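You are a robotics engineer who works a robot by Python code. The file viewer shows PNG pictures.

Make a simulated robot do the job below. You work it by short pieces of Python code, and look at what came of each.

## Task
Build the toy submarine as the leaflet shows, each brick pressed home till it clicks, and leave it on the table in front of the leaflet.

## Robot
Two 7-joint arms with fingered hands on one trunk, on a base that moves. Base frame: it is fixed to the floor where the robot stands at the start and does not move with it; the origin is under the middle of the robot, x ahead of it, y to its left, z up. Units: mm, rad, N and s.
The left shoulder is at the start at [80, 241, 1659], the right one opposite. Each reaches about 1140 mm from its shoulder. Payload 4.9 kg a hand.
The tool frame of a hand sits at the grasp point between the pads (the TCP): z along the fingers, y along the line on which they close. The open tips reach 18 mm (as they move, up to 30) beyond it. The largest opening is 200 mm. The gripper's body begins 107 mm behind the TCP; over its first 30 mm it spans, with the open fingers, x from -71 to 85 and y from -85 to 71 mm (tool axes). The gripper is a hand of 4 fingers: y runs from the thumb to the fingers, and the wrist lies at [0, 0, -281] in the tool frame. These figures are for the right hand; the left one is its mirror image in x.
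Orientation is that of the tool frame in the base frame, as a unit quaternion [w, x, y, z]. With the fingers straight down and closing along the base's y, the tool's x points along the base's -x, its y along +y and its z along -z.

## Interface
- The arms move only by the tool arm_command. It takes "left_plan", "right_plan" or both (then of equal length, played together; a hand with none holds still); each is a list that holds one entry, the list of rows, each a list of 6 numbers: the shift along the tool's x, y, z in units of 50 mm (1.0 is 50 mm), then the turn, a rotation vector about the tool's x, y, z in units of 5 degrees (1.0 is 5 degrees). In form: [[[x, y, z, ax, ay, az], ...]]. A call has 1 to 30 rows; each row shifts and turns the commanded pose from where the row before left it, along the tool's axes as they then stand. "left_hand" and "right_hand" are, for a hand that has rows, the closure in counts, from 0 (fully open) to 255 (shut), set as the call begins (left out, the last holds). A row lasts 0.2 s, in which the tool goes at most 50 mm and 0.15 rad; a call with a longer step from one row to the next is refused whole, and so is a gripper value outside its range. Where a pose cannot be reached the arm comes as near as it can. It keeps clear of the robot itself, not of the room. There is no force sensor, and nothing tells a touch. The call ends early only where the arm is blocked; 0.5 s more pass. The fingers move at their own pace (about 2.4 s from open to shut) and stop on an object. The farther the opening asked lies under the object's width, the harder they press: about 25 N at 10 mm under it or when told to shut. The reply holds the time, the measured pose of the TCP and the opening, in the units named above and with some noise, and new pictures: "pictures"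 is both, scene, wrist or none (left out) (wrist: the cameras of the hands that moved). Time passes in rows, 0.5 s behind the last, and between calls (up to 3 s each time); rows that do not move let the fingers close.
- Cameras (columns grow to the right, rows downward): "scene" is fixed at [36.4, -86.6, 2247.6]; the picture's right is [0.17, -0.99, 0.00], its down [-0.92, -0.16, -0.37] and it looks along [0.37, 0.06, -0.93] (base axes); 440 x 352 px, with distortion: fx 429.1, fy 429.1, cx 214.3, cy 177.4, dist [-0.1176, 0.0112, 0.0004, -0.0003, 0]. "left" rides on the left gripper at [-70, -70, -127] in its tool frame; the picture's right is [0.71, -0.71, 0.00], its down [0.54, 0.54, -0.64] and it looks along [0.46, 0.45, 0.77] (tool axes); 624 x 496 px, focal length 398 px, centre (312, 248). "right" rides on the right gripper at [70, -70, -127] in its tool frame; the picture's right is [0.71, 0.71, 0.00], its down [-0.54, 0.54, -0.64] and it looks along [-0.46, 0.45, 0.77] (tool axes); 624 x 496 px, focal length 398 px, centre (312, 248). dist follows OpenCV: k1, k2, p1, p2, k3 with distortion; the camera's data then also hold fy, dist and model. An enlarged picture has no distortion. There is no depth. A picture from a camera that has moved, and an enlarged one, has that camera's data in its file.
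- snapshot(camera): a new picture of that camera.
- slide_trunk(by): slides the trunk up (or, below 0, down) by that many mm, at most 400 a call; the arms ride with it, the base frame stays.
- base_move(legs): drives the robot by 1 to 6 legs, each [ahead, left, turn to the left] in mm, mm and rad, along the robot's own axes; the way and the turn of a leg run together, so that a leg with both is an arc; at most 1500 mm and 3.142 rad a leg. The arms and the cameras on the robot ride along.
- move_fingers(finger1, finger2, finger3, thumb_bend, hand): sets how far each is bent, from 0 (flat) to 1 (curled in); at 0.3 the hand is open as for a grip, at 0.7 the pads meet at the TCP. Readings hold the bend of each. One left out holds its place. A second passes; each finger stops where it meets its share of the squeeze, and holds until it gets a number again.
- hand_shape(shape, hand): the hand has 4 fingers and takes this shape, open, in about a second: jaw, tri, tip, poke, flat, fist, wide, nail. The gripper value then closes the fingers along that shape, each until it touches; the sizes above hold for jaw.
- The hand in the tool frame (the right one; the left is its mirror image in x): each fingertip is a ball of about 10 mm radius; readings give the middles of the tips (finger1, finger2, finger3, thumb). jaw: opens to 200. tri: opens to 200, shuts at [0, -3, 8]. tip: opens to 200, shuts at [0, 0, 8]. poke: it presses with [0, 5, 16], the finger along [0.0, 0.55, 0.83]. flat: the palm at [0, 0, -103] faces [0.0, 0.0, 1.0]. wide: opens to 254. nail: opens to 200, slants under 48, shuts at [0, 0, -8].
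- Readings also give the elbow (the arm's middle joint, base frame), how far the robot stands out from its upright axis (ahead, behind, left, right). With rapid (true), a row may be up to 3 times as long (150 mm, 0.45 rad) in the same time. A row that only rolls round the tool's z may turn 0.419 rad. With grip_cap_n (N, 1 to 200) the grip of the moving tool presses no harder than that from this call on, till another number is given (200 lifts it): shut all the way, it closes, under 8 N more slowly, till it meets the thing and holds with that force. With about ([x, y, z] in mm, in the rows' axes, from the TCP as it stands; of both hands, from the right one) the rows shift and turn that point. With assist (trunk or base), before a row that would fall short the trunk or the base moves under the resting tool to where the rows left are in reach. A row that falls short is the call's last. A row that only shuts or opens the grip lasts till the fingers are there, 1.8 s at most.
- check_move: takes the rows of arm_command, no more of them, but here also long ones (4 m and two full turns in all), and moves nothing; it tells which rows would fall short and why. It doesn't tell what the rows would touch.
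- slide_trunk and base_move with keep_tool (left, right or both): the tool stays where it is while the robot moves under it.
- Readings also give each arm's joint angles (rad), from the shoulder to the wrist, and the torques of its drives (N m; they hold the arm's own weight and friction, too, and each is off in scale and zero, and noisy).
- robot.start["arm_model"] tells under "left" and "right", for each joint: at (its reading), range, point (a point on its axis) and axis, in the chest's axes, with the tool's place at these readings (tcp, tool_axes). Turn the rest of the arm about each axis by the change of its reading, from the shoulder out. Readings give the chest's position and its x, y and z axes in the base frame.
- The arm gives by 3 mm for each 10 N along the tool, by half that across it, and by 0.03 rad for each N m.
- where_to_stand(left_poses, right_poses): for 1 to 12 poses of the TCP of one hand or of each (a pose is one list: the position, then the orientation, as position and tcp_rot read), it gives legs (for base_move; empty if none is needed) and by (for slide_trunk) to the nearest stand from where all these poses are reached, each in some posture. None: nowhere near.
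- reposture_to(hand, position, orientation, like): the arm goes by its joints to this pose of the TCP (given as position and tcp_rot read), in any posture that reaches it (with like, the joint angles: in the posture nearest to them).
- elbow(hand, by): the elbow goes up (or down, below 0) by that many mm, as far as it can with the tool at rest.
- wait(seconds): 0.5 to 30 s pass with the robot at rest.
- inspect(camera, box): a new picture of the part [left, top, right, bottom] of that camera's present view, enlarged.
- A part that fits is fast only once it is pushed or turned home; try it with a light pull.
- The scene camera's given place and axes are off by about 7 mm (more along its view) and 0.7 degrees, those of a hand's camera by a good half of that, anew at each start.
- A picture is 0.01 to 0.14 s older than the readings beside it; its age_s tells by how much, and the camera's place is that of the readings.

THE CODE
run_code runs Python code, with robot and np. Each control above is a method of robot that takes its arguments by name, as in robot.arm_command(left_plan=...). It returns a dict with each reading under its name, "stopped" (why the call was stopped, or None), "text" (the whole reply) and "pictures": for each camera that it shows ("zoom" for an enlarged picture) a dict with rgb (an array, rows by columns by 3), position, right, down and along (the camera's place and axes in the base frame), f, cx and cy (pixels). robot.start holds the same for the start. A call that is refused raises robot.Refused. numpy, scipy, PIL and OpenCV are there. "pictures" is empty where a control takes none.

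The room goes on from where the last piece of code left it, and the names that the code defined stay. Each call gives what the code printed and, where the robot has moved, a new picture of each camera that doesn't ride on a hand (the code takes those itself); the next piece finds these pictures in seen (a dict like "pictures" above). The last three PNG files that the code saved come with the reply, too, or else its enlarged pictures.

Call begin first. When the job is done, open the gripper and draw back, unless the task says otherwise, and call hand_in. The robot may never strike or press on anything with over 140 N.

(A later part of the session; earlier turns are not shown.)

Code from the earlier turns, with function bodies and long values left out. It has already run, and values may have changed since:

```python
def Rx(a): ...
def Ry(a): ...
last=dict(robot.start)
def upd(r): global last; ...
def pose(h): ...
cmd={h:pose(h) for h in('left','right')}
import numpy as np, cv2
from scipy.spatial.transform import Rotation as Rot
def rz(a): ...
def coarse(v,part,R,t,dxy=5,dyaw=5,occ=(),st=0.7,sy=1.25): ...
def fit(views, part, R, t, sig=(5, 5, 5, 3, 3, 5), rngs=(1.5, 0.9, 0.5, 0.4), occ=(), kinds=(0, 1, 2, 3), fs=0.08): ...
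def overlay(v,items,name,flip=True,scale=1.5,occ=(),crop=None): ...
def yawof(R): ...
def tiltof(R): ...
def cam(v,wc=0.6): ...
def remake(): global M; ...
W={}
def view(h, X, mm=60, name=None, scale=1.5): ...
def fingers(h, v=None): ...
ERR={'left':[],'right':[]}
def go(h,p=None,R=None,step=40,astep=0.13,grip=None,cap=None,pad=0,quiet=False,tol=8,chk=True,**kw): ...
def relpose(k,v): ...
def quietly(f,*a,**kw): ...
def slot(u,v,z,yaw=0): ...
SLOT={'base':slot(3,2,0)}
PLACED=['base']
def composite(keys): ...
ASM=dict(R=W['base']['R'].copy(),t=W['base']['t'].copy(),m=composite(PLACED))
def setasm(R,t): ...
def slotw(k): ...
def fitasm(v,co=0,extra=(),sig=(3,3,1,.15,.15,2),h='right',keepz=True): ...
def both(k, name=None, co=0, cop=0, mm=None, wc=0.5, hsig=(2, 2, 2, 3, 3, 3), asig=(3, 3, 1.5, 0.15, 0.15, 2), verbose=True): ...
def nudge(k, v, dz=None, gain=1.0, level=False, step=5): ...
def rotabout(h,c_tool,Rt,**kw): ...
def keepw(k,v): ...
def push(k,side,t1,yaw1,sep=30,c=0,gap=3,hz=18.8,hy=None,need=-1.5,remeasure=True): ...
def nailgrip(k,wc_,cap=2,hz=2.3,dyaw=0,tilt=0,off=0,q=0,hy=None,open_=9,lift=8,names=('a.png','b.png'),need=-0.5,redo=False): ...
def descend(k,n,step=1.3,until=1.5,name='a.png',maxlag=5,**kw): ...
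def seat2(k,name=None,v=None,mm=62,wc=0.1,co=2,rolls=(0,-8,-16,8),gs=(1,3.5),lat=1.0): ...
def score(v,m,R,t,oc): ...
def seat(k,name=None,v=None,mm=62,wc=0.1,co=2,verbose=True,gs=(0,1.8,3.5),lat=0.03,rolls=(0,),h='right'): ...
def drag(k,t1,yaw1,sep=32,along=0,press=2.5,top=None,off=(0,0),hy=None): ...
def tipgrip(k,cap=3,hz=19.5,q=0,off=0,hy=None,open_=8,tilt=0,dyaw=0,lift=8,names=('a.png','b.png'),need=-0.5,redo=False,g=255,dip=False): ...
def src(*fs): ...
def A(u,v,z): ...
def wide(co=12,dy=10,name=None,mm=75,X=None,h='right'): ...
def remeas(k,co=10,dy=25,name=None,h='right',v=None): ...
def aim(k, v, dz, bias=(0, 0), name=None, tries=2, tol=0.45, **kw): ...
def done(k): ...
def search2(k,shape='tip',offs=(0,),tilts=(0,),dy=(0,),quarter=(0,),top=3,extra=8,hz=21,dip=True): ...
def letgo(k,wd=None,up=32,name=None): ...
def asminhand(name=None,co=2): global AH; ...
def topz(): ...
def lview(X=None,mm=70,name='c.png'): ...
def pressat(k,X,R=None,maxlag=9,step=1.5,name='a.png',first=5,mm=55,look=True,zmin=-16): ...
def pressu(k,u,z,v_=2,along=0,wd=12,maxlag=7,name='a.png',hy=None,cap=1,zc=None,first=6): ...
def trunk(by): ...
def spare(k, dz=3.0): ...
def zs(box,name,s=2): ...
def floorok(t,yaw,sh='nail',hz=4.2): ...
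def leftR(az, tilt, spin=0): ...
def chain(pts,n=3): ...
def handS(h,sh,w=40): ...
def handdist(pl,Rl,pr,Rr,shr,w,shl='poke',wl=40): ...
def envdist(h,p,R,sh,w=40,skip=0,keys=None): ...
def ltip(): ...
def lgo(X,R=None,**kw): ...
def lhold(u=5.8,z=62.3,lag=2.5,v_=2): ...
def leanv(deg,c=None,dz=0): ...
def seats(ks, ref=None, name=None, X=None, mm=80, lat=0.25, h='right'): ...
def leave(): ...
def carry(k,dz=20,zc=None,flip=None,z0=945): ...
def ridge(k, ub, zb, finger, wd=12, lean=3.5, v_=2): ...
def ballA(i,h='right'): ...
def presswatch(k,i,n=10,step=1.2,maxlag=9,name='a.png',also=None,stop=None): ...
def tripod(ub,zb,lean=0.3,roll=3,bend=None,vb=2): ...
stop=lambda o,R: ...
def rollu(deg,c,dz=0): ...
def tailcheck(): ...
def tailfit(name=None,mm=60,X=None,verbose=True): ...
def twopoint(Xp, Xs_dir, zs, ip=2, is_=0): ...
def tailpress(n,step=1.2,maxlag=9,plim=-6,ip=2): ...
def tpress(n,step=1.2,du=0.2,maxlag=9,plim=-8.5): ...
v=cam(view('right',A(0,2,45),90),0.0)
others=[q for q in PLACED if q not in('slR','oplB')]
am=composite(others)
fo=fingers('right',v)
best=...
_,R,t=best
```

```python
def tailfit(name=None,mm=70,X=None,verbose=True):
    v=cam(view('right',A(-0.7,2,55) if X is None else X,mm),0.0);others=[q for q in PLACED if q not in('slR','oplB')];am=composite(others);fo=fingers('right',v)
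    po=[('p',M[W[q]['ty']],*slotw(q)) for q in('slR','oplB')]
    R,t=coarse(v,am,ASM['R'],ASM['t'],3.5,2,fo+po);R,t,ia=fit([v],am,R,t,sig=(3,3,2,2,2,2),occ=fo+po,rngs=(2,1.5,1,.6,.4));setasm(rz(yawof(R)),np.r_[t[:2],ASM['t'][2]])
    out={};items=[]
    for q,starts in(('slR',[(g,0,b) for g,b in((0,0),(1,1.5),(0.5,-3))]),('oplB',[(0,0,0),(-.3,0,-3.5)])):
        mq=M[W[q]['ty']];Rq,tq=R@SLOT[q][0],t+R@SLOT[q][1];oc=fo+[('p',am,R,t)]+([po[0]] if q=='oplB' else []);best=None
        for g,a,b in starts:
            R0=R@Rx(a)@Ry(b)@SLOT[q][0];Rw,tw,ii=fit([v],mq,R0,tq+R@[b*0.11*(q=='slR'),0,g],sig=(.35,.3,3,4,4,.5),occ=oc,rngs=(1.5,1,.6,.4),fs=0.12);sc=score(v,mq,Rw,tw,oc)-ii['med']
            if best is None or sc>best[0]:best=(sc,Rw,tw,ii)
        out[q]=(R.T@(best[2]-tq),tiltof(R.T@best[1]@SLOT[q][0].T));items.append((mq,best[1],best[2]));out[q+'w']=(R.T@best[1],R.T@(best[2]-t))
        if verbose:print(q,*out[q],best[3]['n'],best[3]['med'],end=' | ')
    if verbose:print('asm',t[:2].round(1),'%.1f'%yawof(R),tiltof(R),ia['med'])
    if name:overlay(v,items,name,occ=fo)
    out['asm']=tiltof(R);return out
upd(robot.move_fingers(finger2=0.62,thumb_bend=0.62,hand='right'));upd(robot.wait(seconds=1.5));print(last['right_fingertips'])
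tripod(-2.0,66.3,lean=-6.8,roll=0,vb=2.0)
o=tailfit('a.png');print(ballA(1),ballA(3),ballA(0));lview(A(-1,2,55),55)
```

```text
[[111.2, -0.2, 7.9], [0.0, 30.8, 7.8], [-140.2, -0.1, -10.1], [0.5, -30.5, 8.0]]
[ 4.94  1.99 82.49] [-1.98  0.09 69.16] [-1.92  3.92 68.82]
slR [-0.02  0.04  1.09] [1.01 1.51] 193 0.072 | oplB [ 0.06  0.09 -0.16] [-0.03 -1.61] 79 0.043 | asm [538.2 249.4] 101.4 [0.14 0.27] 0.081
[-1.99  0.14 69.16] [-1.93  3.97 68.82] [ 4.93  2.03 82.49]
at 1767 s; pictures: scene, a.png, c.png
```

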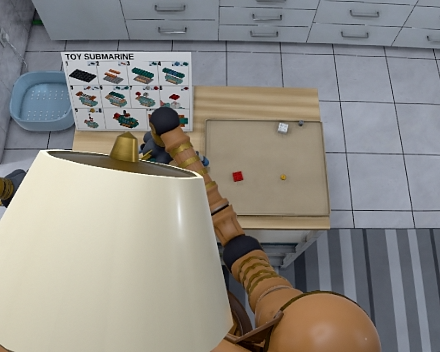

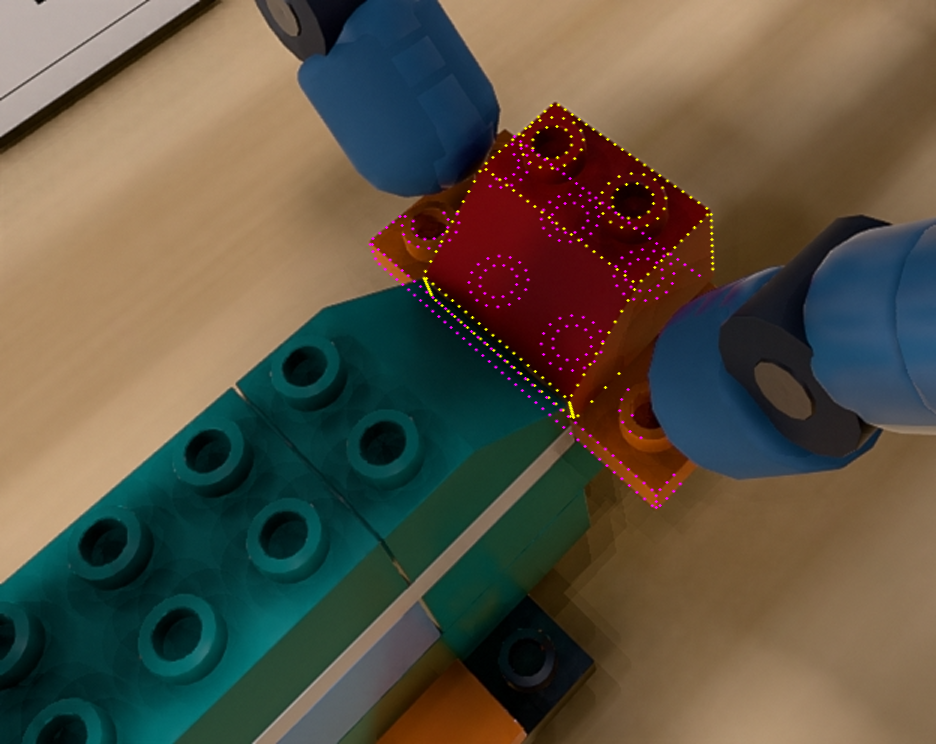

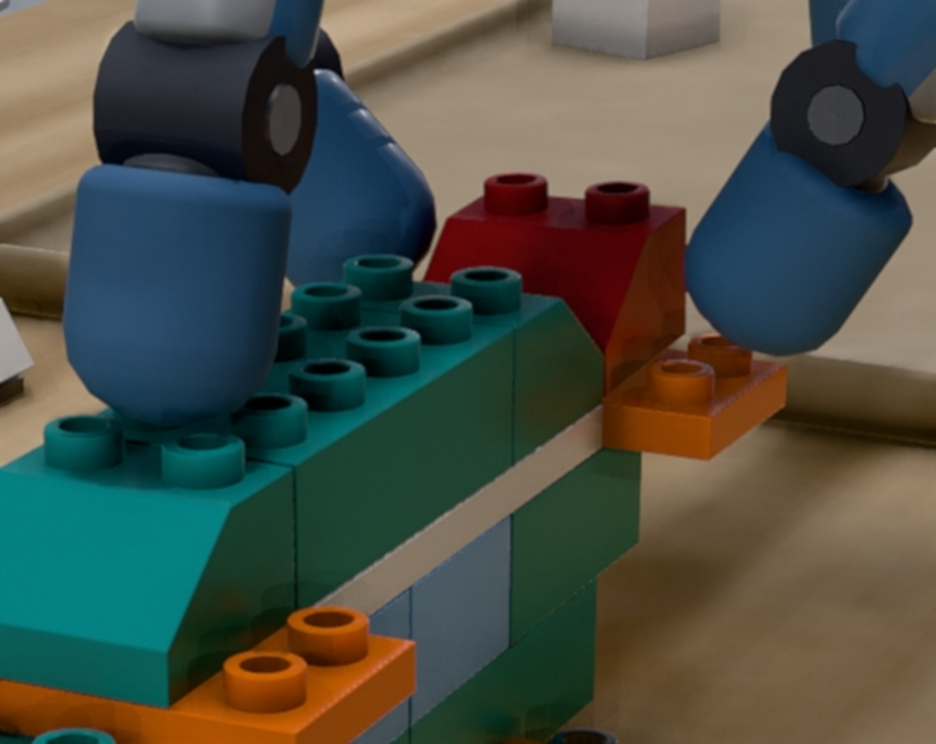

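```python
go('right',cmd['right'][0]+ASM['R']@np.array([0,-0.5,-0.8]),quiet=True)
for b in(0.64,0.652,0.664):
    upd(robot.move_fingers(finger2=b,thumb_bend=b,hand='right'));upd(robot.wait(seconds=0.7));print(b,last['right_fingertips'][1],last['right_fingertips'][3],last['right_bend'],(ASM['R'].T@(pose('right')[0]-cmd['right'][0])).round(1))
    o=tailfit('a.png');print(ballA(1),ballA(3),ballA(0))
    if abs(o['asm']).max()>2 or o['oplB'][1][1]<-4.5:break
lview(A(-1,2,55),55)
```

```text
0.64 [-0.1, 24.9, 7.4] [0.4, -25.3, 7.6] [0.29, 0.64, 0.0, 0.64] [ 0.8 -0.3  0.7]
slR [0.08 0.24 1.4 ] [1.18 1.59] 158 0.067 | oplB [ 0.05  0.06 -0.32] [-0.21 -1.75] 64 0.033 | asm [536.5 249.9] 100.9 [0.12 0.26] 0.076
[-2.03  0.43 68.82] [-2.    3.56 68.52] [ 4.88  2.   81.79]
0.652 [0.2, 23.7, 8.9] [0.3, -22.4, 7.4] [0.29, 0.64, 0.0, 0.65] [ 0.8 -0.3  0.6]
slR [0.01 0.23 1.23] [1.38 1.79] 147 0.061 | oplB [ 0.08  0.06 -0.36] [ 0.03 -1.89] 64 0.047 | asm [536.6 250. ] 101.2 [0.05 0.3 ] 0.08
[-2.01  0.53 67.27] [-2.    3.41 68.62] [ 4.87  2.   81.69]
0.664 [-0.6, 27.9, 10.5] [0.3, -19.6, 7.9] [0.29, 0.62, 0.0, 0.66] [ 0.8 -0.2  0.7]
slR [0.13 0.19 1.41] [2.15 1.17] 150 0.06 | oplB [ 0.01  0.01 -0.42] [ 0.18 -1.61] 63 0.041 | asm [536.2 249.9] 102.2 [0.22 1.53] 0.078
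[-2.07  0.33 65.7 ] [-1.98  3.3  68.23] [ 4.88  1.96 81.78]
at 1772 s; pictures: scene, a.png, c.png
```

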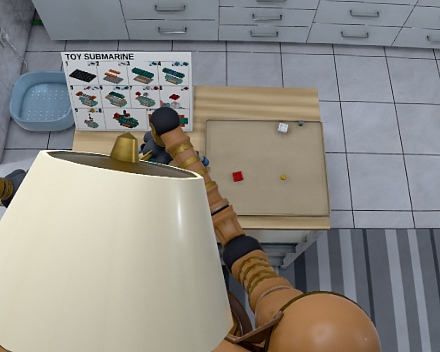

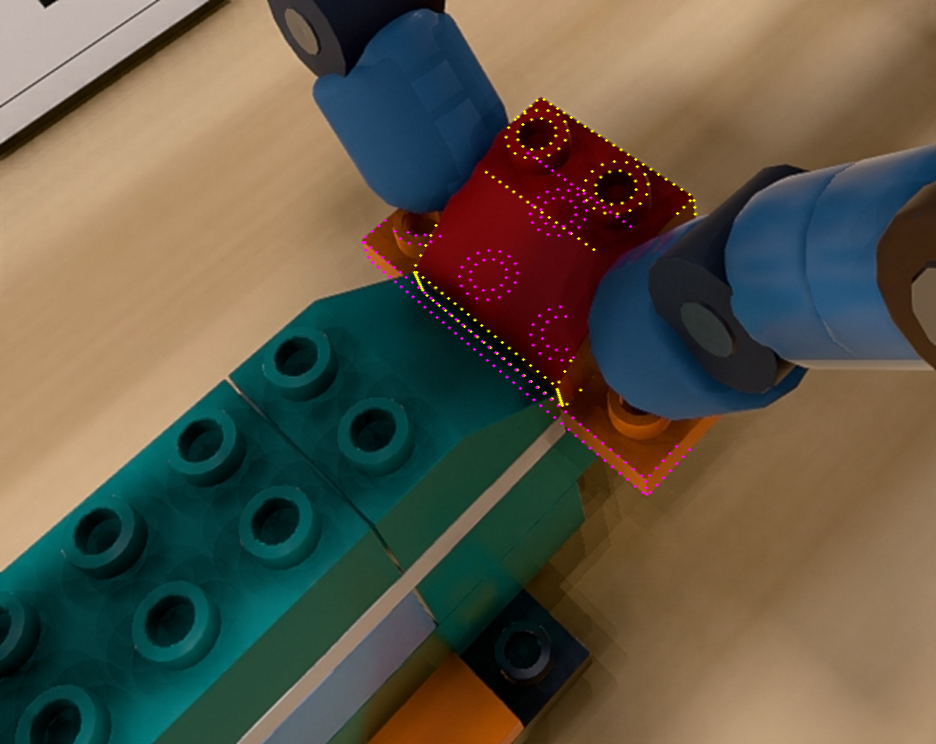

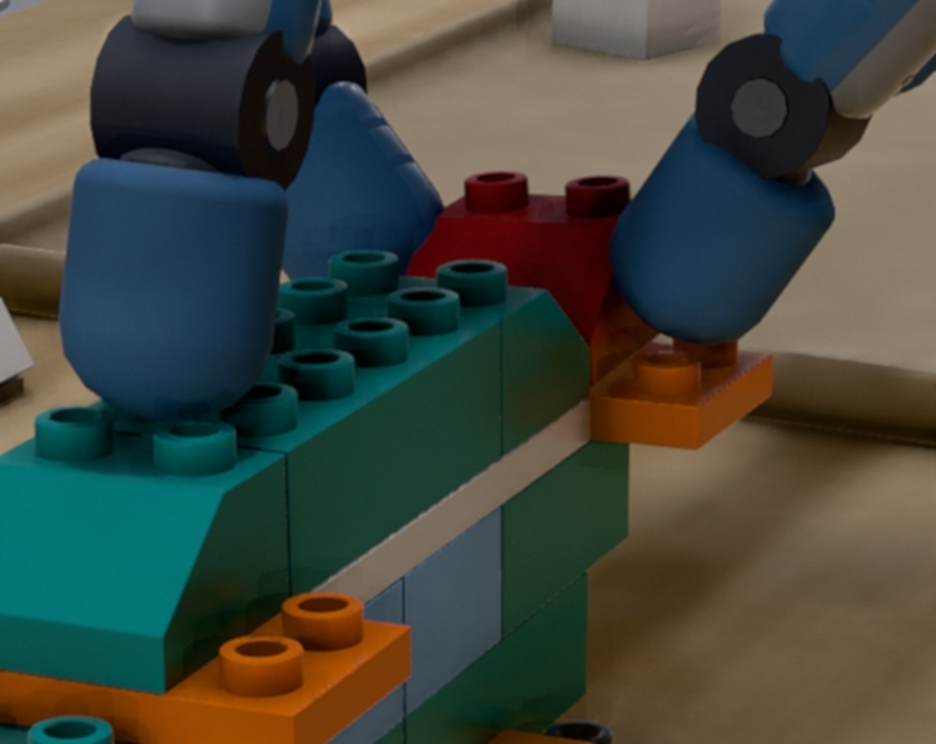

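```python
p,R=cmd['right'];c=p+R@np.array([0,18,10.]);rollu(-2.0,c)
go('right',cmd['right'][0]+ASM['R']@np.array([0,1.5,0]),quiet=True);o=tailfit('a.png')
def tpress(n,step=1.2,du=0.2,dv=0,maxlag=9,plim=-5):
    for j in range(n):
        go('right',cmd['right'][0]+ASM['R']@np.array([du,dv,-step]),quiet=True,pad=1,tol=30);e=ASM['R'].T@(pose('right')[0]-cmd['right'][0]);lag=e[2]
        print('e',e.round(1),'rot',(ASM['R'].T@ERR['right'][-1][3:]).round(1),ballA(1),ballA(3),ballA(0));o=tailfit('a.png')
        if lag>maxlag or o['oplB'][1][1]<plim or abs(o['asm']).max()>3.5:break
    lview(A(-1,2,55),45)
tpress(3,step=1.0,du=0.15,maxlag=6)
```

```text
slR [0.13 0.2  1.41] [2.31 1.06] 151 0.067 | oplB [ 0.04  0.03 -0.38] [ 0.23 -1.62] 64 0.032 | asm [538.1 250.3] 102.5 [0.37 0.39] 0.081
e [ 0.7 -1.7  2.1] rot [-0.2 -0.  -0.2] [-2.12  0.77 66.42] [-1.95  3.68 65.49] [ 4.92  2.07 82.04]
slR [0.09 0.26 1.32] [1.84 0.71] 150 0.062 | oplB [ 0.04  0.02 -0.54] [-0.17 -2.08] 56 0.045 | asm [536.9 250.7] 100.8 [0.83 0.44] 0.078
e [ 0.4 -1.1  3. ] rot [-0.1 -0.2 -0.1] [-2.11  0.47 66.26] [-2.04  3.46 66.1 ] [ 4.87  2.1  82.29]
slR [0.12 0.23 1.31] [1.79 0.5 ] 151 0.072 | oplB [ 0.01  0.05 -0.45] [-0.22 -1.75] 59 0.037 | asm [536.7 250.8] 100.9 [1.03 0.56] 0.077
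e [ 0.7 -1.6  3.6] rot [-0.3 -0.4  0.1] [-2.09  0.44 65.98] [-2.03  3.31 65.57] [ 4.88  2.07 82.31]
slR [0.05 0.23 1.28] [1.95 0.92] 150 0.062 | oplB [ 0.02 -0.   -0.6 ] [-0.1  -2.03] 56 0.035 | asm [536.8 251.2] 101.7 [0.77 0.48] 0.079
at 1776 s; pictures: scene, a.png, c.png
```

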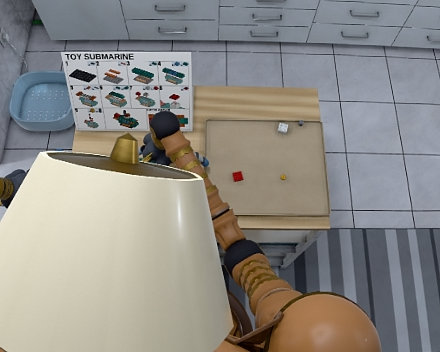

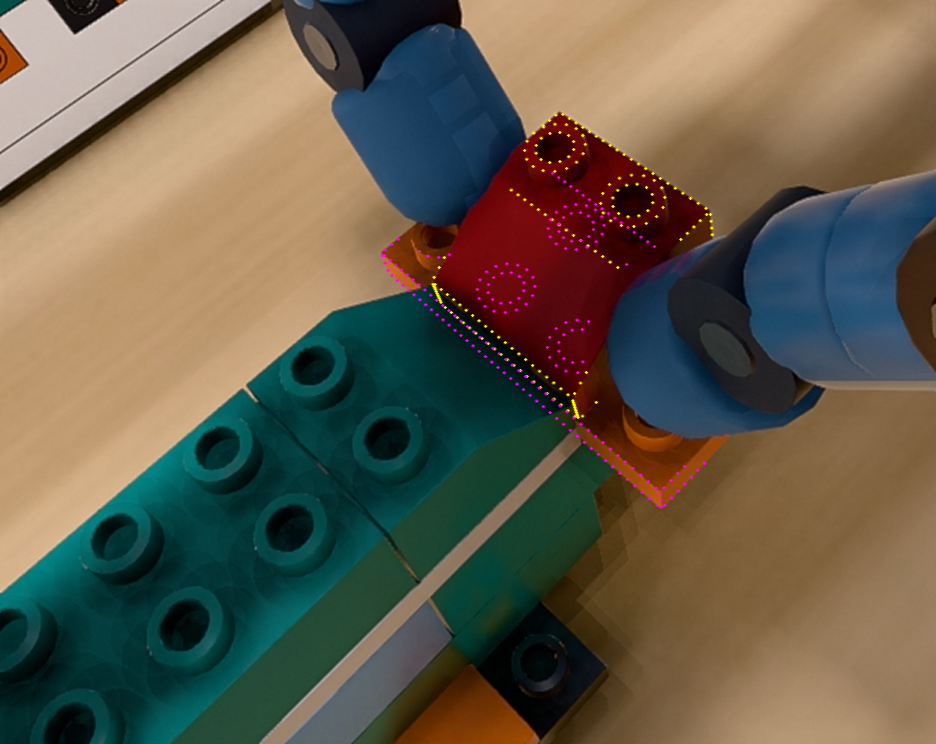

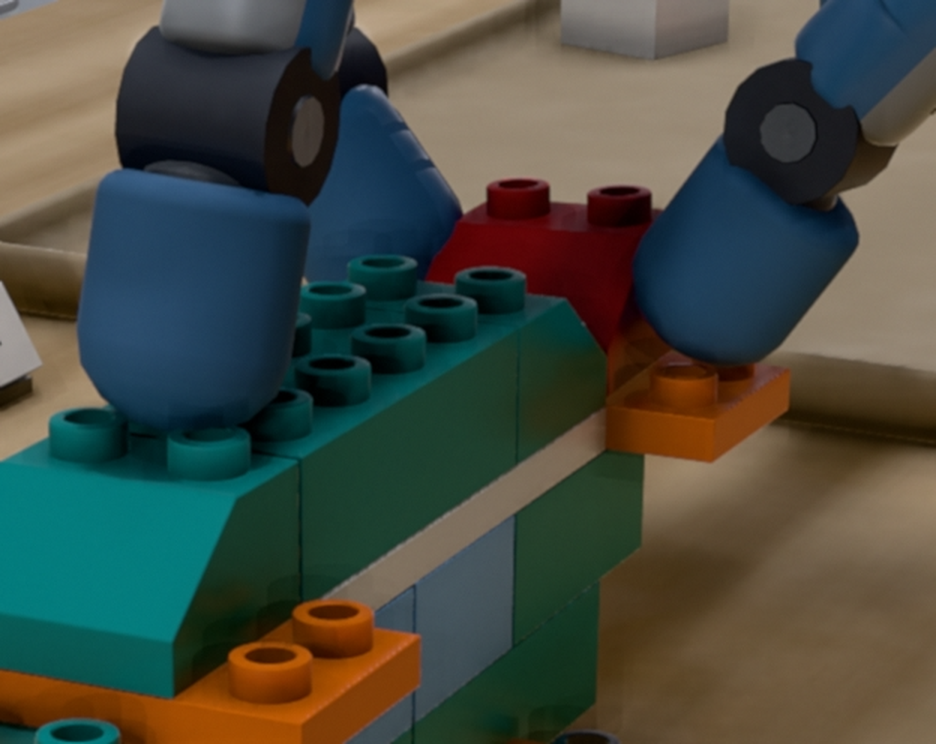

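```python
tpress(4,step=1.0,du=0.15,maxlag=8);print(last['right_fingertips'])
```

```text
e [ 0.2 -0.2  4.3] rot [-0.1 -0.3 -0.2] [-2.13  0.54 64.9 ] [-2.09  3.43 65.79] [ 4.85  2.09 82.68]
slR [0.09 0.28 1.29] [1.86 0.59] 150 0.061 | oplB [ 0.02  0.05 -0.44] [-0.2  -1.82] 58 0.041 | asm [537.1 250.7] 101.6 [1.23 0.6 ] 0.079
e [ 1.2 -2.   3.3] rot [-0.3 -0.4 -0. ] [-2.05  0.55 64.15] [-1.98  3.49 64.13] [ 4.92  2.07 80.45]
slR [0.08 0.2  1.26] [1.88 0.6 ] 154 0.064 | oplB [ 0.02  0.03 -0.44] [-0.12 -1.82] 55 0.044 | asm [536.7 251.3] 101.4 [0.67 0.42] 0.078
e [ 1.2 -1.4  5.7] rot [-0.2 -0.6 -0.2] [-1.98  0.43 64.24] [-1.99  3.31 64.84] [ 4.91  2.13 81.42]
slR [0.14 0.22 1.27] [1.84 0.54] 151 0.067 | oplB [ 0.03  0.03 -0.44] [-0.2  -1.86] 57 0.055 | asm [536.8 251.9] 102.6 [1.46 0.66] 0.082
e [ 1.2 -2.   6.4] rot [-0.6 -0.5 -0.3] [-2.04  0.52 64.12] [-1.99  3.39 64.4 ] [ 4.94  2.09 81.36]
slR [0.16 0.26 1.36] [1.82 0.44] 149 0.068 | oplB [ 0.    0.04 -0.48] [-0.24 -1.92] 57 0.031 | asm [536.2 252.4] 102.8 [1.19 0.56] 0.075
[[112.7, -1.9, 7.1], [0.4, 26.1, 11.3], [-140.2, -0.1, -10.1], [0.1, -19.9, 8.9]]
at 1779 s; pictures: scene, a.png, c.png
```

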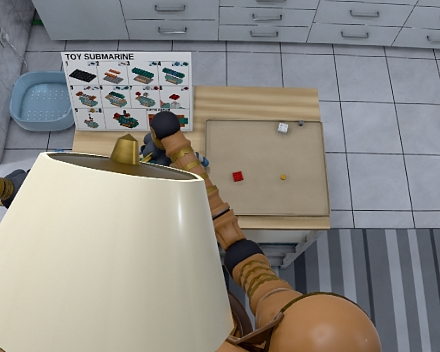

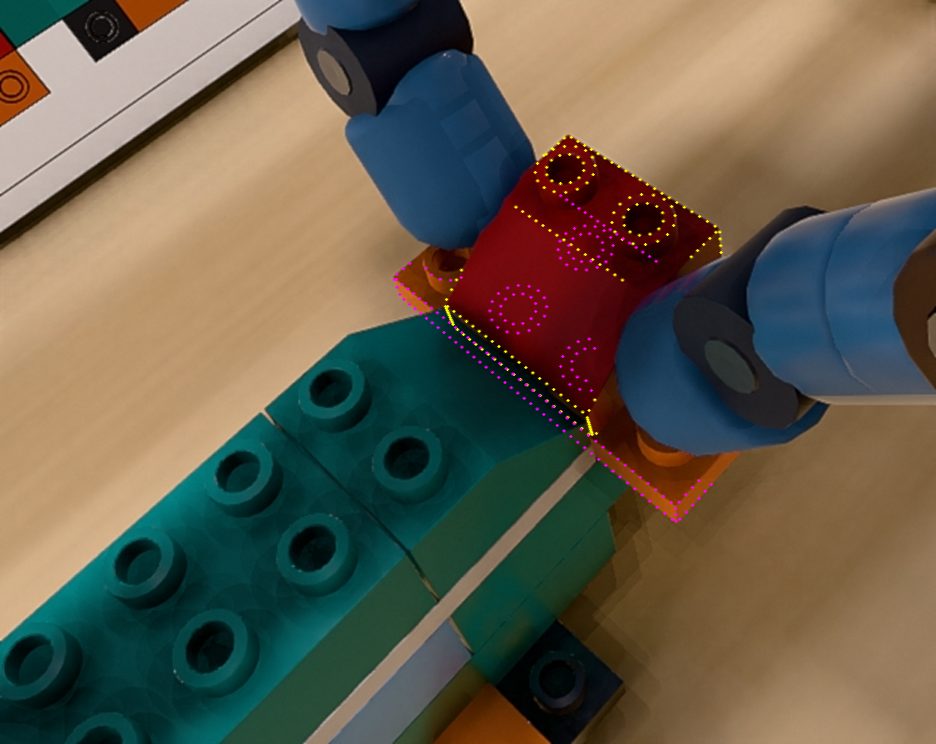

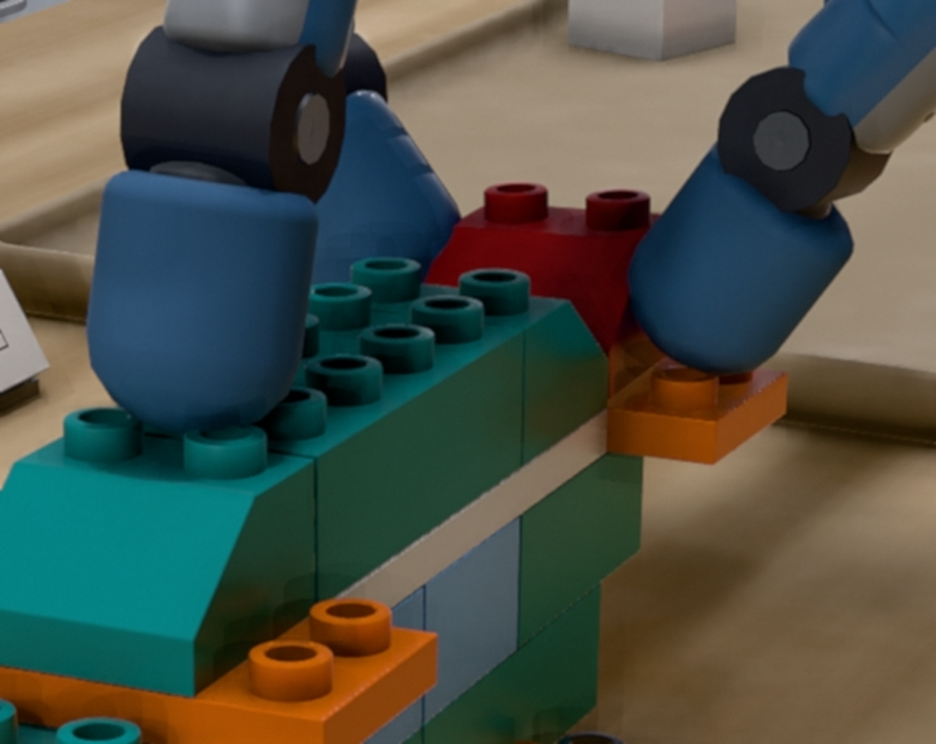

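```python
go('right',cmd['right'][0]+[0,0,5],quiet=True,tol=30)
upd(robot.move_fingers(finger2=0.60,thumb_bend=0.60,hand='right'))
go('right',cmd['right'][0]+[0,0,18],step=48,quiet=True,tol=30,cap=50)
upd(robot.move_fingers(finger2=0.628,thumb_bend=0.628,hand='right'));upd(robot.wait(seconds=1.5));print(last['right_fingertips'])
o=tailfit('a.png')
tripod(-2.0,66.8,lean=-6.5,roll=-0.5,vb=2.0)
o=tailfit('a.png');print(ballA(1),ballA(3),ballA(0));lview(A(-1,2,55),55)
```

```text
[[110.8, -0.5, 7.6], [0.2, 28.8, 8.0], [-140.2, -0.1, -10.1], [-0.7, -29.8, 8.9]]
slR [0.06 0.29 1.19] [2.09 0.72] 170 0.066 | oplB [ 0.06  0.06 -0.22] [-0.12 -1.36] 97 0.049 | asm [536.4 249.5] 100.1 [0.08 0.28] 0.071
[ 4.93  1.91 82.57] [-1.93  0.07 69.3 ] [-1.98  3.73 67.85]
slR [0.06 0.13 1.14] [1.75 0.71] 190 0.071 | oplB [ 0.11  0.03 -0.23] [-0.09 -1.63] 89 0.054 | asm [537.4 250.2] 100.0 [0.04 0.29] 0.082
[-1.95  0.1  69.3 ] [-2.01  3.77 67.85] [ 4.91  1.95 82.57]
at 1787 s; pictures: scene, a.png, c.png
```

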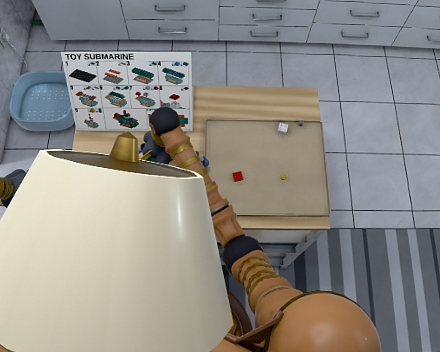

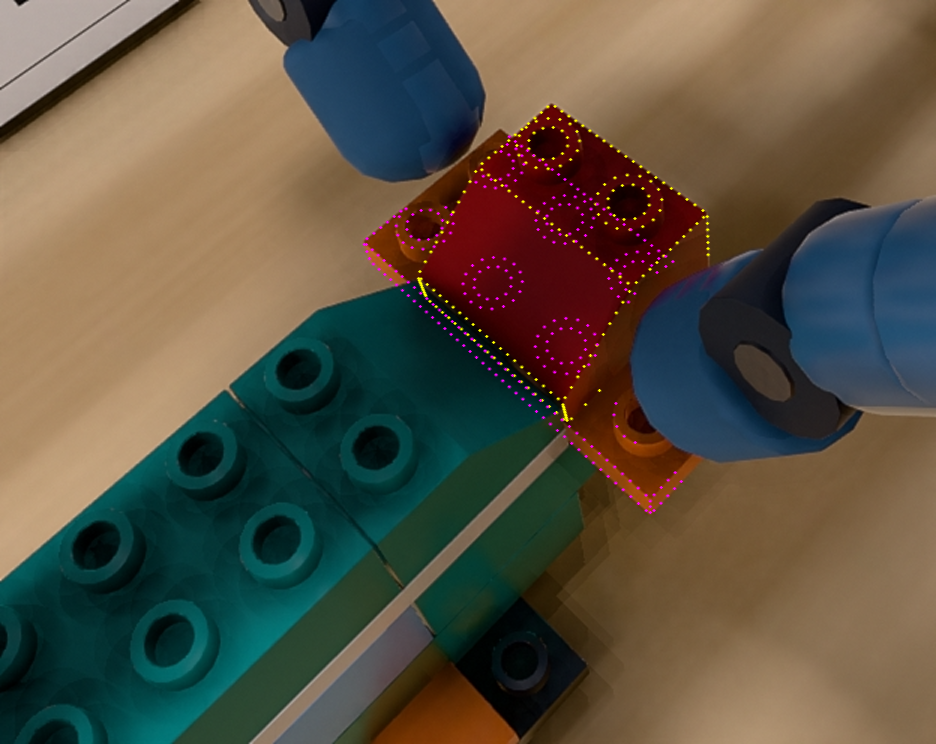

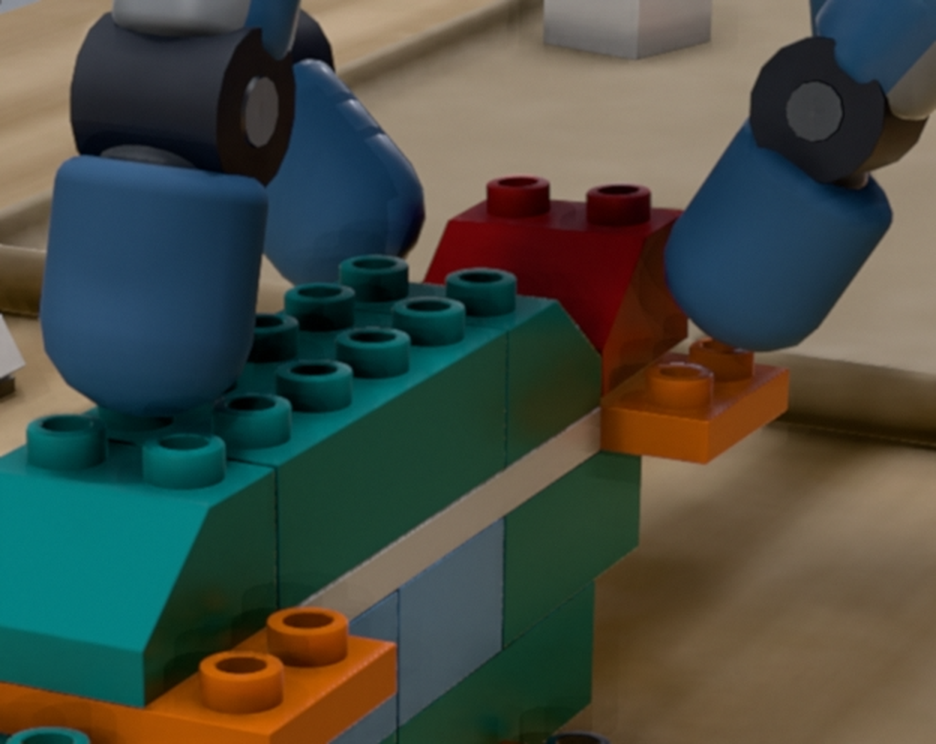

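```python
go('right',cmd['right'][0]+ASM['R']@np.array([0.3,1.0,-0.5]),quiet=True,cap=50)
def squeeze(bs):
  for b in bs:
    b=(b,b) if np.isscalar(b) else b
    upd(robot.move_fingers(finger2=b[0],thumb_bend=b[1],hand='right'));upd(robot.wait(seconds=0.7));print(b,last['right_fingertips'][1],last['right_fingertips'][3],last['right_bend'],(ASM['R'].T@(pose('right')[0]-cmd['right'][0])).round(1))
    o=tailfit('a.png');print(ballA(1),ballA(3),ballA(0))
    if abs(o['asm']).max()>2.5 or o['oplB'][1][1]<-4.5:break
  lview(A(-1,2,55),55)
squeeze((0.648,0.66,0.672))
```

```text
(0.648, 0.648) [0.2, 25.4, 8.3] [-0.1, -24.3, 9.2] [0.29, 0.64, 0.0, 0.65] [ 0.6 -1.  -0.4]
slR [0.12 0.2  1.28] [1.9  0.71] 157 0.059 | oplB [ 0.05  0.03 -0.33] [-0.18 -1.6 ] 68 0.037 | asm [536.9 250.1] 100.3 [0.11 0.31] 0.075
[-1.94  0.38 69.08] [-1.94  3.49 67.77] [ 4.93  1.97 82.67]
(0.66, 0.66) [-0.1, 27.5, 12.5] [0.6, -17.7, 7.2] [0.29, 0.61, 0.0, 0.66] [ 0.4 -0.5 -0.1]
slR [0.24 0.19 1.78] [ 5.17 -1.46] 131 0.081 | oplB [ 0.04  0.   -0.26] [ 0.91 -1.87] 63 0.041 | asm [539.2 251.1] 100.7 [0.76 1.06] 0.085
[-1.99  0.46 65.26] [-1.95  3.29 70.14] [ 4.88  2.12 82.94]
(0.672, 0.672) [0.4, 27.7, 11.4] [-0.7, -17.9, 9.7] [0.29, 0.62, 0.0, 0.68] [-0.3 -0.2  0.2]
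slR [0.11 0.29 0.93] [ 2.67 -0.57] 142 0.059 | oplB [-0.    0.07 -0.35] [ 0.11 -1.56] 69 0.036 | asm [538.7 251.4] 100.9 [1.08 0.66] 0.073
[-2.04  0.46 66.64] [-2.08  3.31 67.85] [ 4.81  2.13 83.27]
at 1792 s; pictures: scene, a.png, c.png
```

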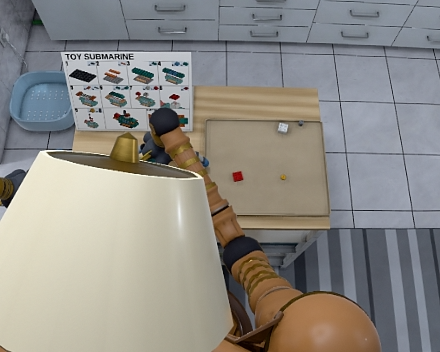

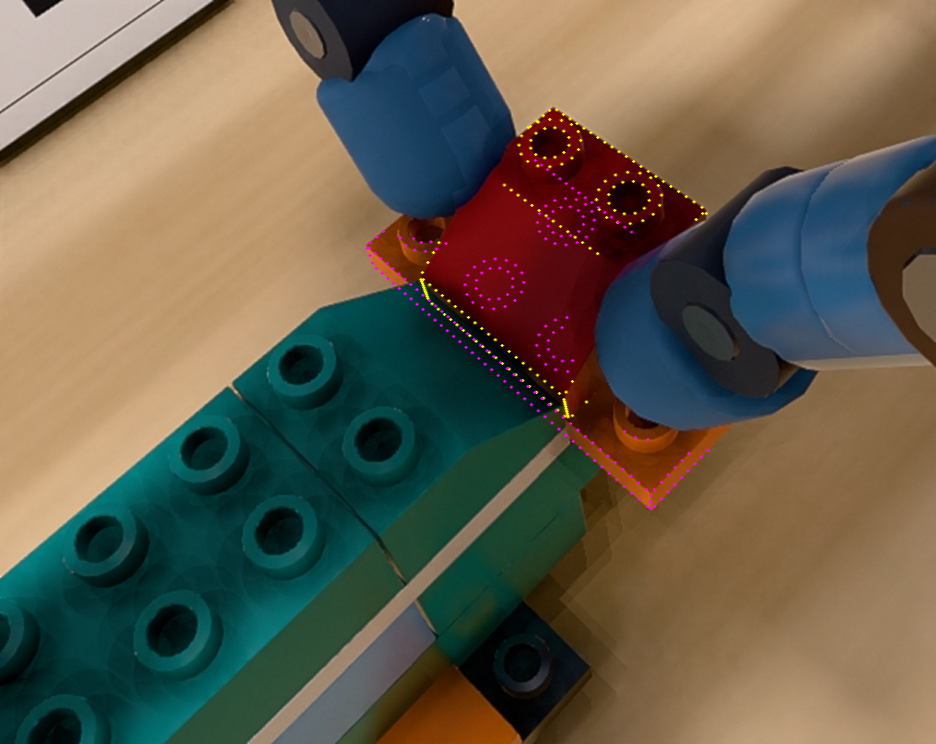

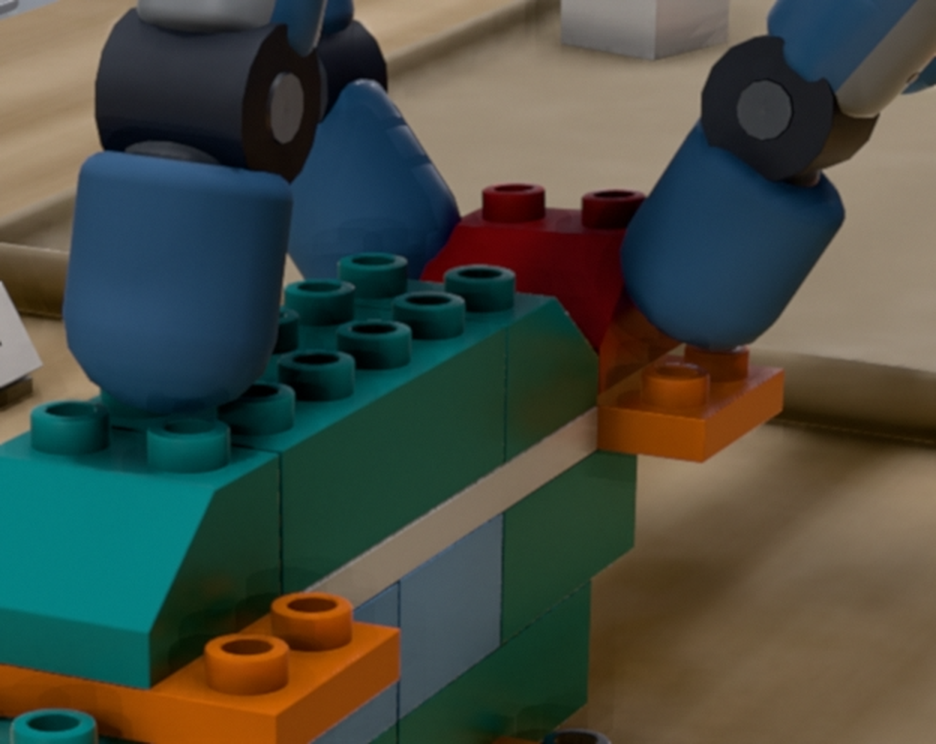

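```python
tpress(5,step=0.9,du=0.3,dv=0.2,maxlag=7);print(last['right_fingertips'])
```

```text
e [-0.6 -0.5  0.8] rot [ 0.1 -0.3 -0. ] [-2.03  0.45 66.34] [-2.07  3.3  67.55] [ 4.82  2.12 82.97]
slR [0.25 0.31 1.06] [ 2.72 -1.02] 140 0.08 | oplB [ 0.03  0.07 -0.3 ] [ 0.16 -1.6 ] 70 0.035 | asm [538.8 251.5] 100.9 [1.21 0.62] 0.082
e [-0.8 -0.6  1.7] rot [-0.1 -0.4 -0. ] [-2.03  0.46 66.43] [-2.07  3.32 67.5 ] [ 4.81  2.13 83.25]
slR [0.21 0.37 1.07] [ 2.89 -0.9 ] 143 0.059 | oplB [ 0.01  0.04 -0.39] [ 0.03 -1.61] 68 0.038 | asm [539.  251.7] 100.9 [1.25 0.56] 0.08
e [-0.6 -1.3  0.6] rot [-0.3 -0.4 -0.2] [-2.04  0.59 64.55] [-2.    3.51 68.12] [ 4.9   2.09 82.18]
slR [0.21 0.24 1.  ] [ 2.92 -1.02] 144 0.073 | oplB [ 0.    0.01 -0.46] [ 0.16 -1.66] 63 0.039 | asm [539.9 252.1] 99.8 [1.23 0.44] 0.077
e [-0.3 -2.5  2.2] rot [-0.1 -0.6 -0.2] [-1.95  0.54 64.32] [-2.    3.4  68.88] [ 4.87  2.13 80.89]
slR [0.25 0.36 1.1 ] [ 3.05 -1.16] 143 0.078 | oplB [ 0.02  0.03 -0.53] [ 0.19 -1.93] 62 0.044 | asm [539.3 252.7] 100.3 [1.05 0.57] 0.084
e [-0.8 -0.8  3. ] rot [-0.  -0.5 -0.2] [-2.04  0.55 64.66] [-2.    3.33 65.6 ] [ 5.    2.1  83.66]
slR [0.18 0.25 0.81] [ 2.88 -1.16] 143 0.088 | oplB [ 0.03 -0.   -0.62] [-0.18 -1.8 ] 60 0.044 | asm [538.6 253.8] 100.5 [2.63 0.8 ] 0.08
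[[114.3, 1.2, 6.4], [0.2, 26.7, 11.7], [-140.2, -0.1, -10.1], [0.7, -17.9, 10.4]]
at 1796 s; pictures: scene, a.png, c.png
```

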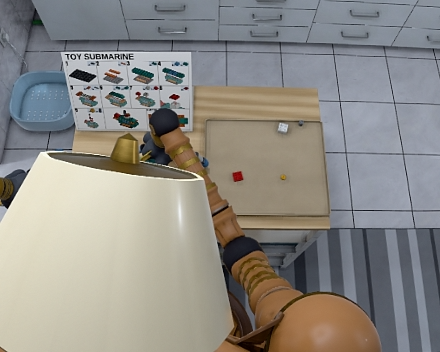

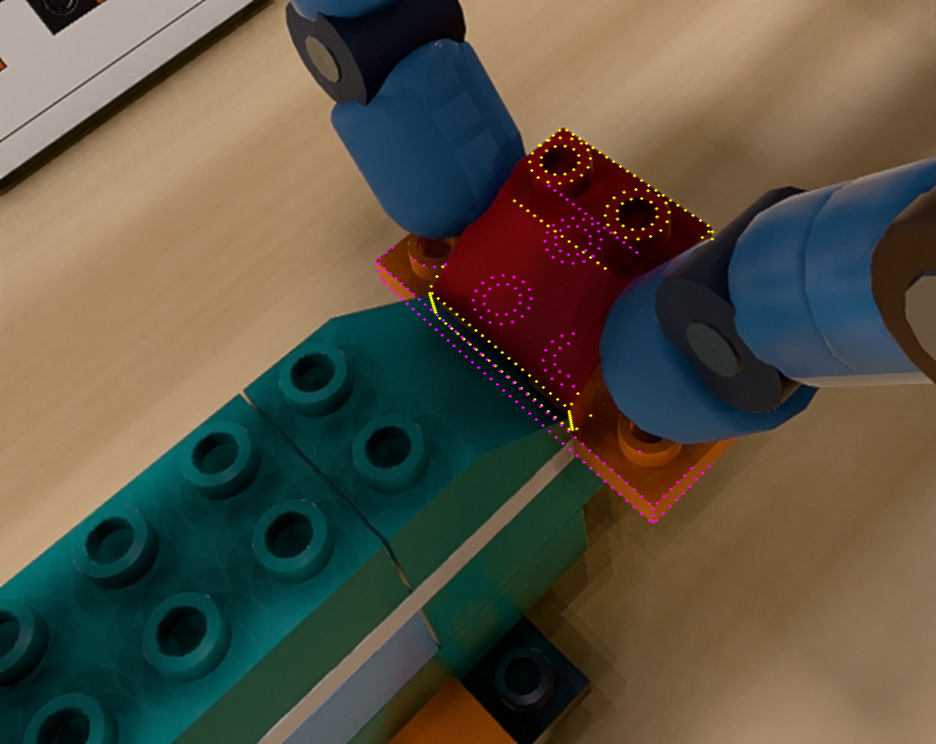

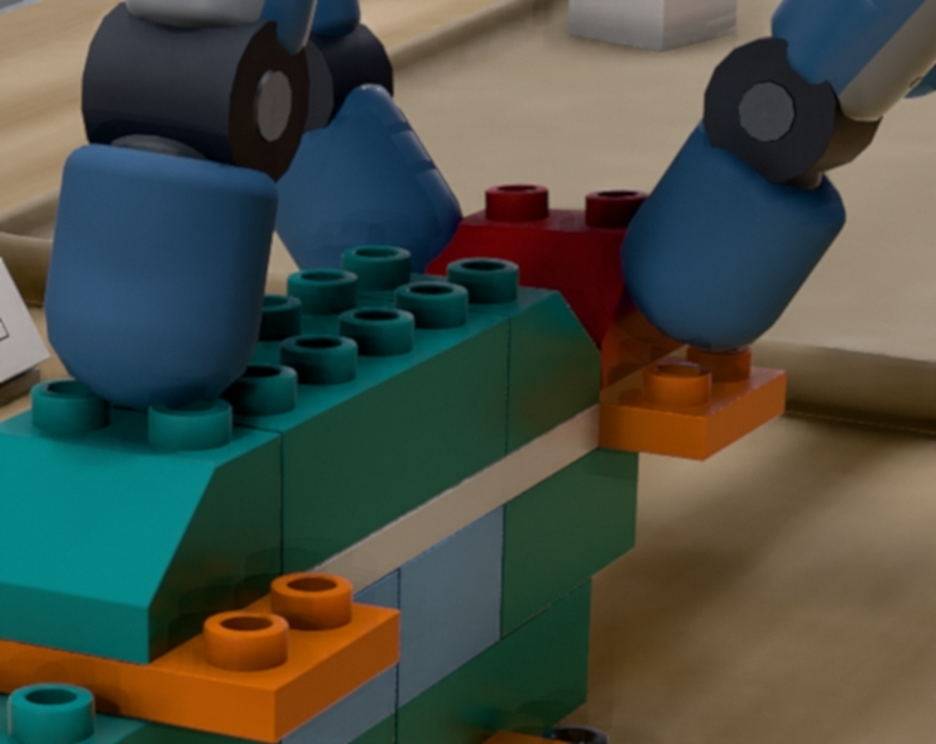

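```python
def rock(roll,lean=0,dz=0,cy=18):
    p,R=cmd['right'];c=p+R@np.array([0,cy,11.]);dR=Rot.from_rotvec(ASM['R']@np.radians([roll,lean,0])).as_matrix();go('right',c+dR@(p-c)+[0,0,dz],dR@R,quiet=True,pad=1,tol=30)
    e=ASM['R'].T@(pose('right')[0]-cmd['right'][0]);print('e',e.round(1),'rot',(ASM['R'].T@ERR['right'][-1][3:]).round(1),ballA(1),ballA(3),ballA(0));return tailfit('a.png')
for i in range(4):
    o=rock(-1.0,0.5)
    if o['oplB'][1][1]<-4.5 or abs(o['asm']).max()>3.5:break
lview(A(-1,2,55),55);print(last['right_fingertips'])
```

```text
e [-0.1 -1.6  3.7] rot [-0.2 -0.5  0.2] [-2.07  0.41 64.43] [-2.1   3.29 66.69] [ 4.88  2.1  82.54]
slR [0.19 0.27 0.87] [ 2.97 -1.42] 148 0.091 | oplB [ 0.02 -0.   -0.64] [-0.05 -1.99] 58 0.029 | asm [538.2 253.8] 101.7 [1.54 0.6 ] 0.074
e [ 0.5 -2.9  3.9] rot [-0.1 -0.4 -0.1] [-2.05  0.46 65.38] [-2.02  3.53 66.34] [ 4.95  2.05 81.61]
slR [0.27 0.38 1.1 ] [ 2.39 -1.68] 154 0.077 | oplB [ 0.01  0.02 -0.67] [-0.35 -2.34] 63 0.034 | asm [538.2 254.1] 101.4 [0.65 0.47] 0.082
e [-0.3  0.4  3.8] rot [-0.  -0.7  0.1] [-2.14  0.63 65.05] [-2.12  3.46 64.51] [ 4.84  2.24 79.04]
slR [0.19 0.34 0.56] [ 0.48 -1.84] 145 0.08 | oplB [-0.01 -0.02 -0.7 ] [-0.36 -2.23] 60 0.034 | asm [537.4 252.9] 101.4 [0.18 0.44] 0.077
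e [-0.7 -2.8  3.1] rot [-0.3 -0.8 -0.2] [-2.07  0.45 65.41] [-2.07  3.32 65.08] [ 5.13  1.99 81.15]
slR [0.05 0.33 0.34] [ 0.86 -2.12] 148 0.07 | oplB [ 0.01 -0.01 -0.63] [-0.37 -2.8 ] 61 0.037 | asm [538.3 252.9] 101.7 [0.24 0.41] 0.081
[[116.3, -0.4, 4.5], [0.6, 25.9, 11.7], [-140.2, -0.1, -10.1], [-0.3, -19.9, 8.1]]
at 1799 s; pictures: scene, a.png, c.png
```

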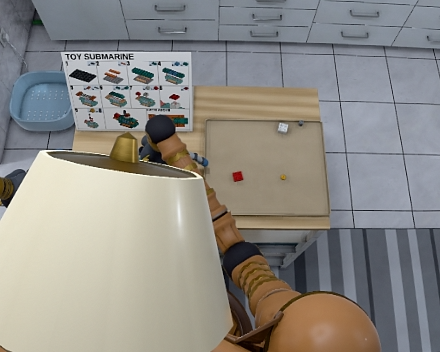

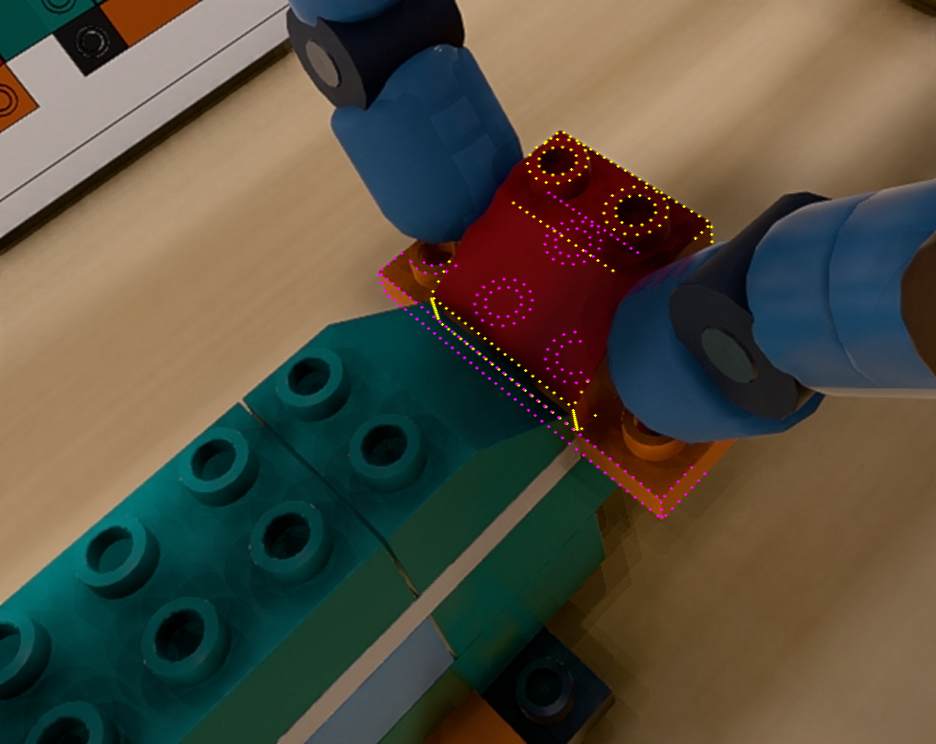

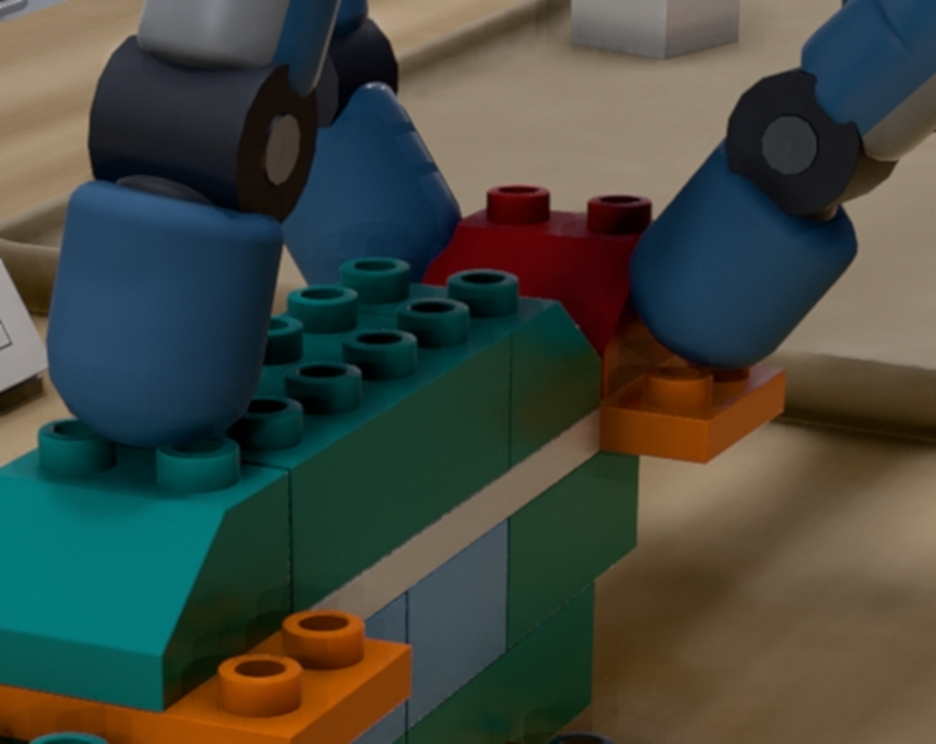

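```python
o=rock(-0.7,-0.3,-0.8);o=rock(-0.4,-0.3,-0.9);o=rock(0,-0.3,-0.9)
lview(A(-1,2,55),55);print(last['right_fingertips'])
```

```text
e [ 1.2 -2.1  6. ] rot [ 0.1 -1.3 -0.3] [-1.95  0.49 66.78] [-1.91  3.29 66.64] [ 5.01  2.12 80.61]
slR [0.23 0.18 0.33] [ 0.65 -1.25] 144 0.064 | oplB [ 0.02 -0.01 -0.6 ] [-0.39 -1.79] 60 0.044 | asm [538.6 253.6] 102.0 [0.12 0.4 ] 0.082
e [ 1.4 -0.2  6. ] rot [-0.5 -1.1  0.2] [-1.97  0.66 66.18] [-1.93  3.56 65.28] [ 4.92  2.11 81.55]
slR [0.14 0.31 0.41] [ 0.65 -1.18] 146 0.068 | oplB [ 0.03 -0.05 -0.81] [-0.37 -2.51] 56 0.048 | asm [538.6 253.5] 101.9 [0.18 0.41] 0.083
e [-0.7 -2.7  5.9] rot [-0.4 -1.1 -0.2] [-2.07  0.43 64.49] [-2.09  3.28 64.17] [ 4.89  2.3  81.98]
slR [0.14 0.19 0.3 ] [ 0.61 -1.37] 142 0.074 | oplB [ 0.01  0.02 -0.62] [-0.42 -2.11] 62 0.04 | asm [536.9 253.2] 104.2 [0.91 0.42] 0.08
[[112.9, -4.0, 5.3], [1.1, 28.0, 13.3], [-140.2, -0.1, -10.1], [-0.4, -17.3, 8.7]]
at 1802 s; pictures: scene, a.png, c.png
```

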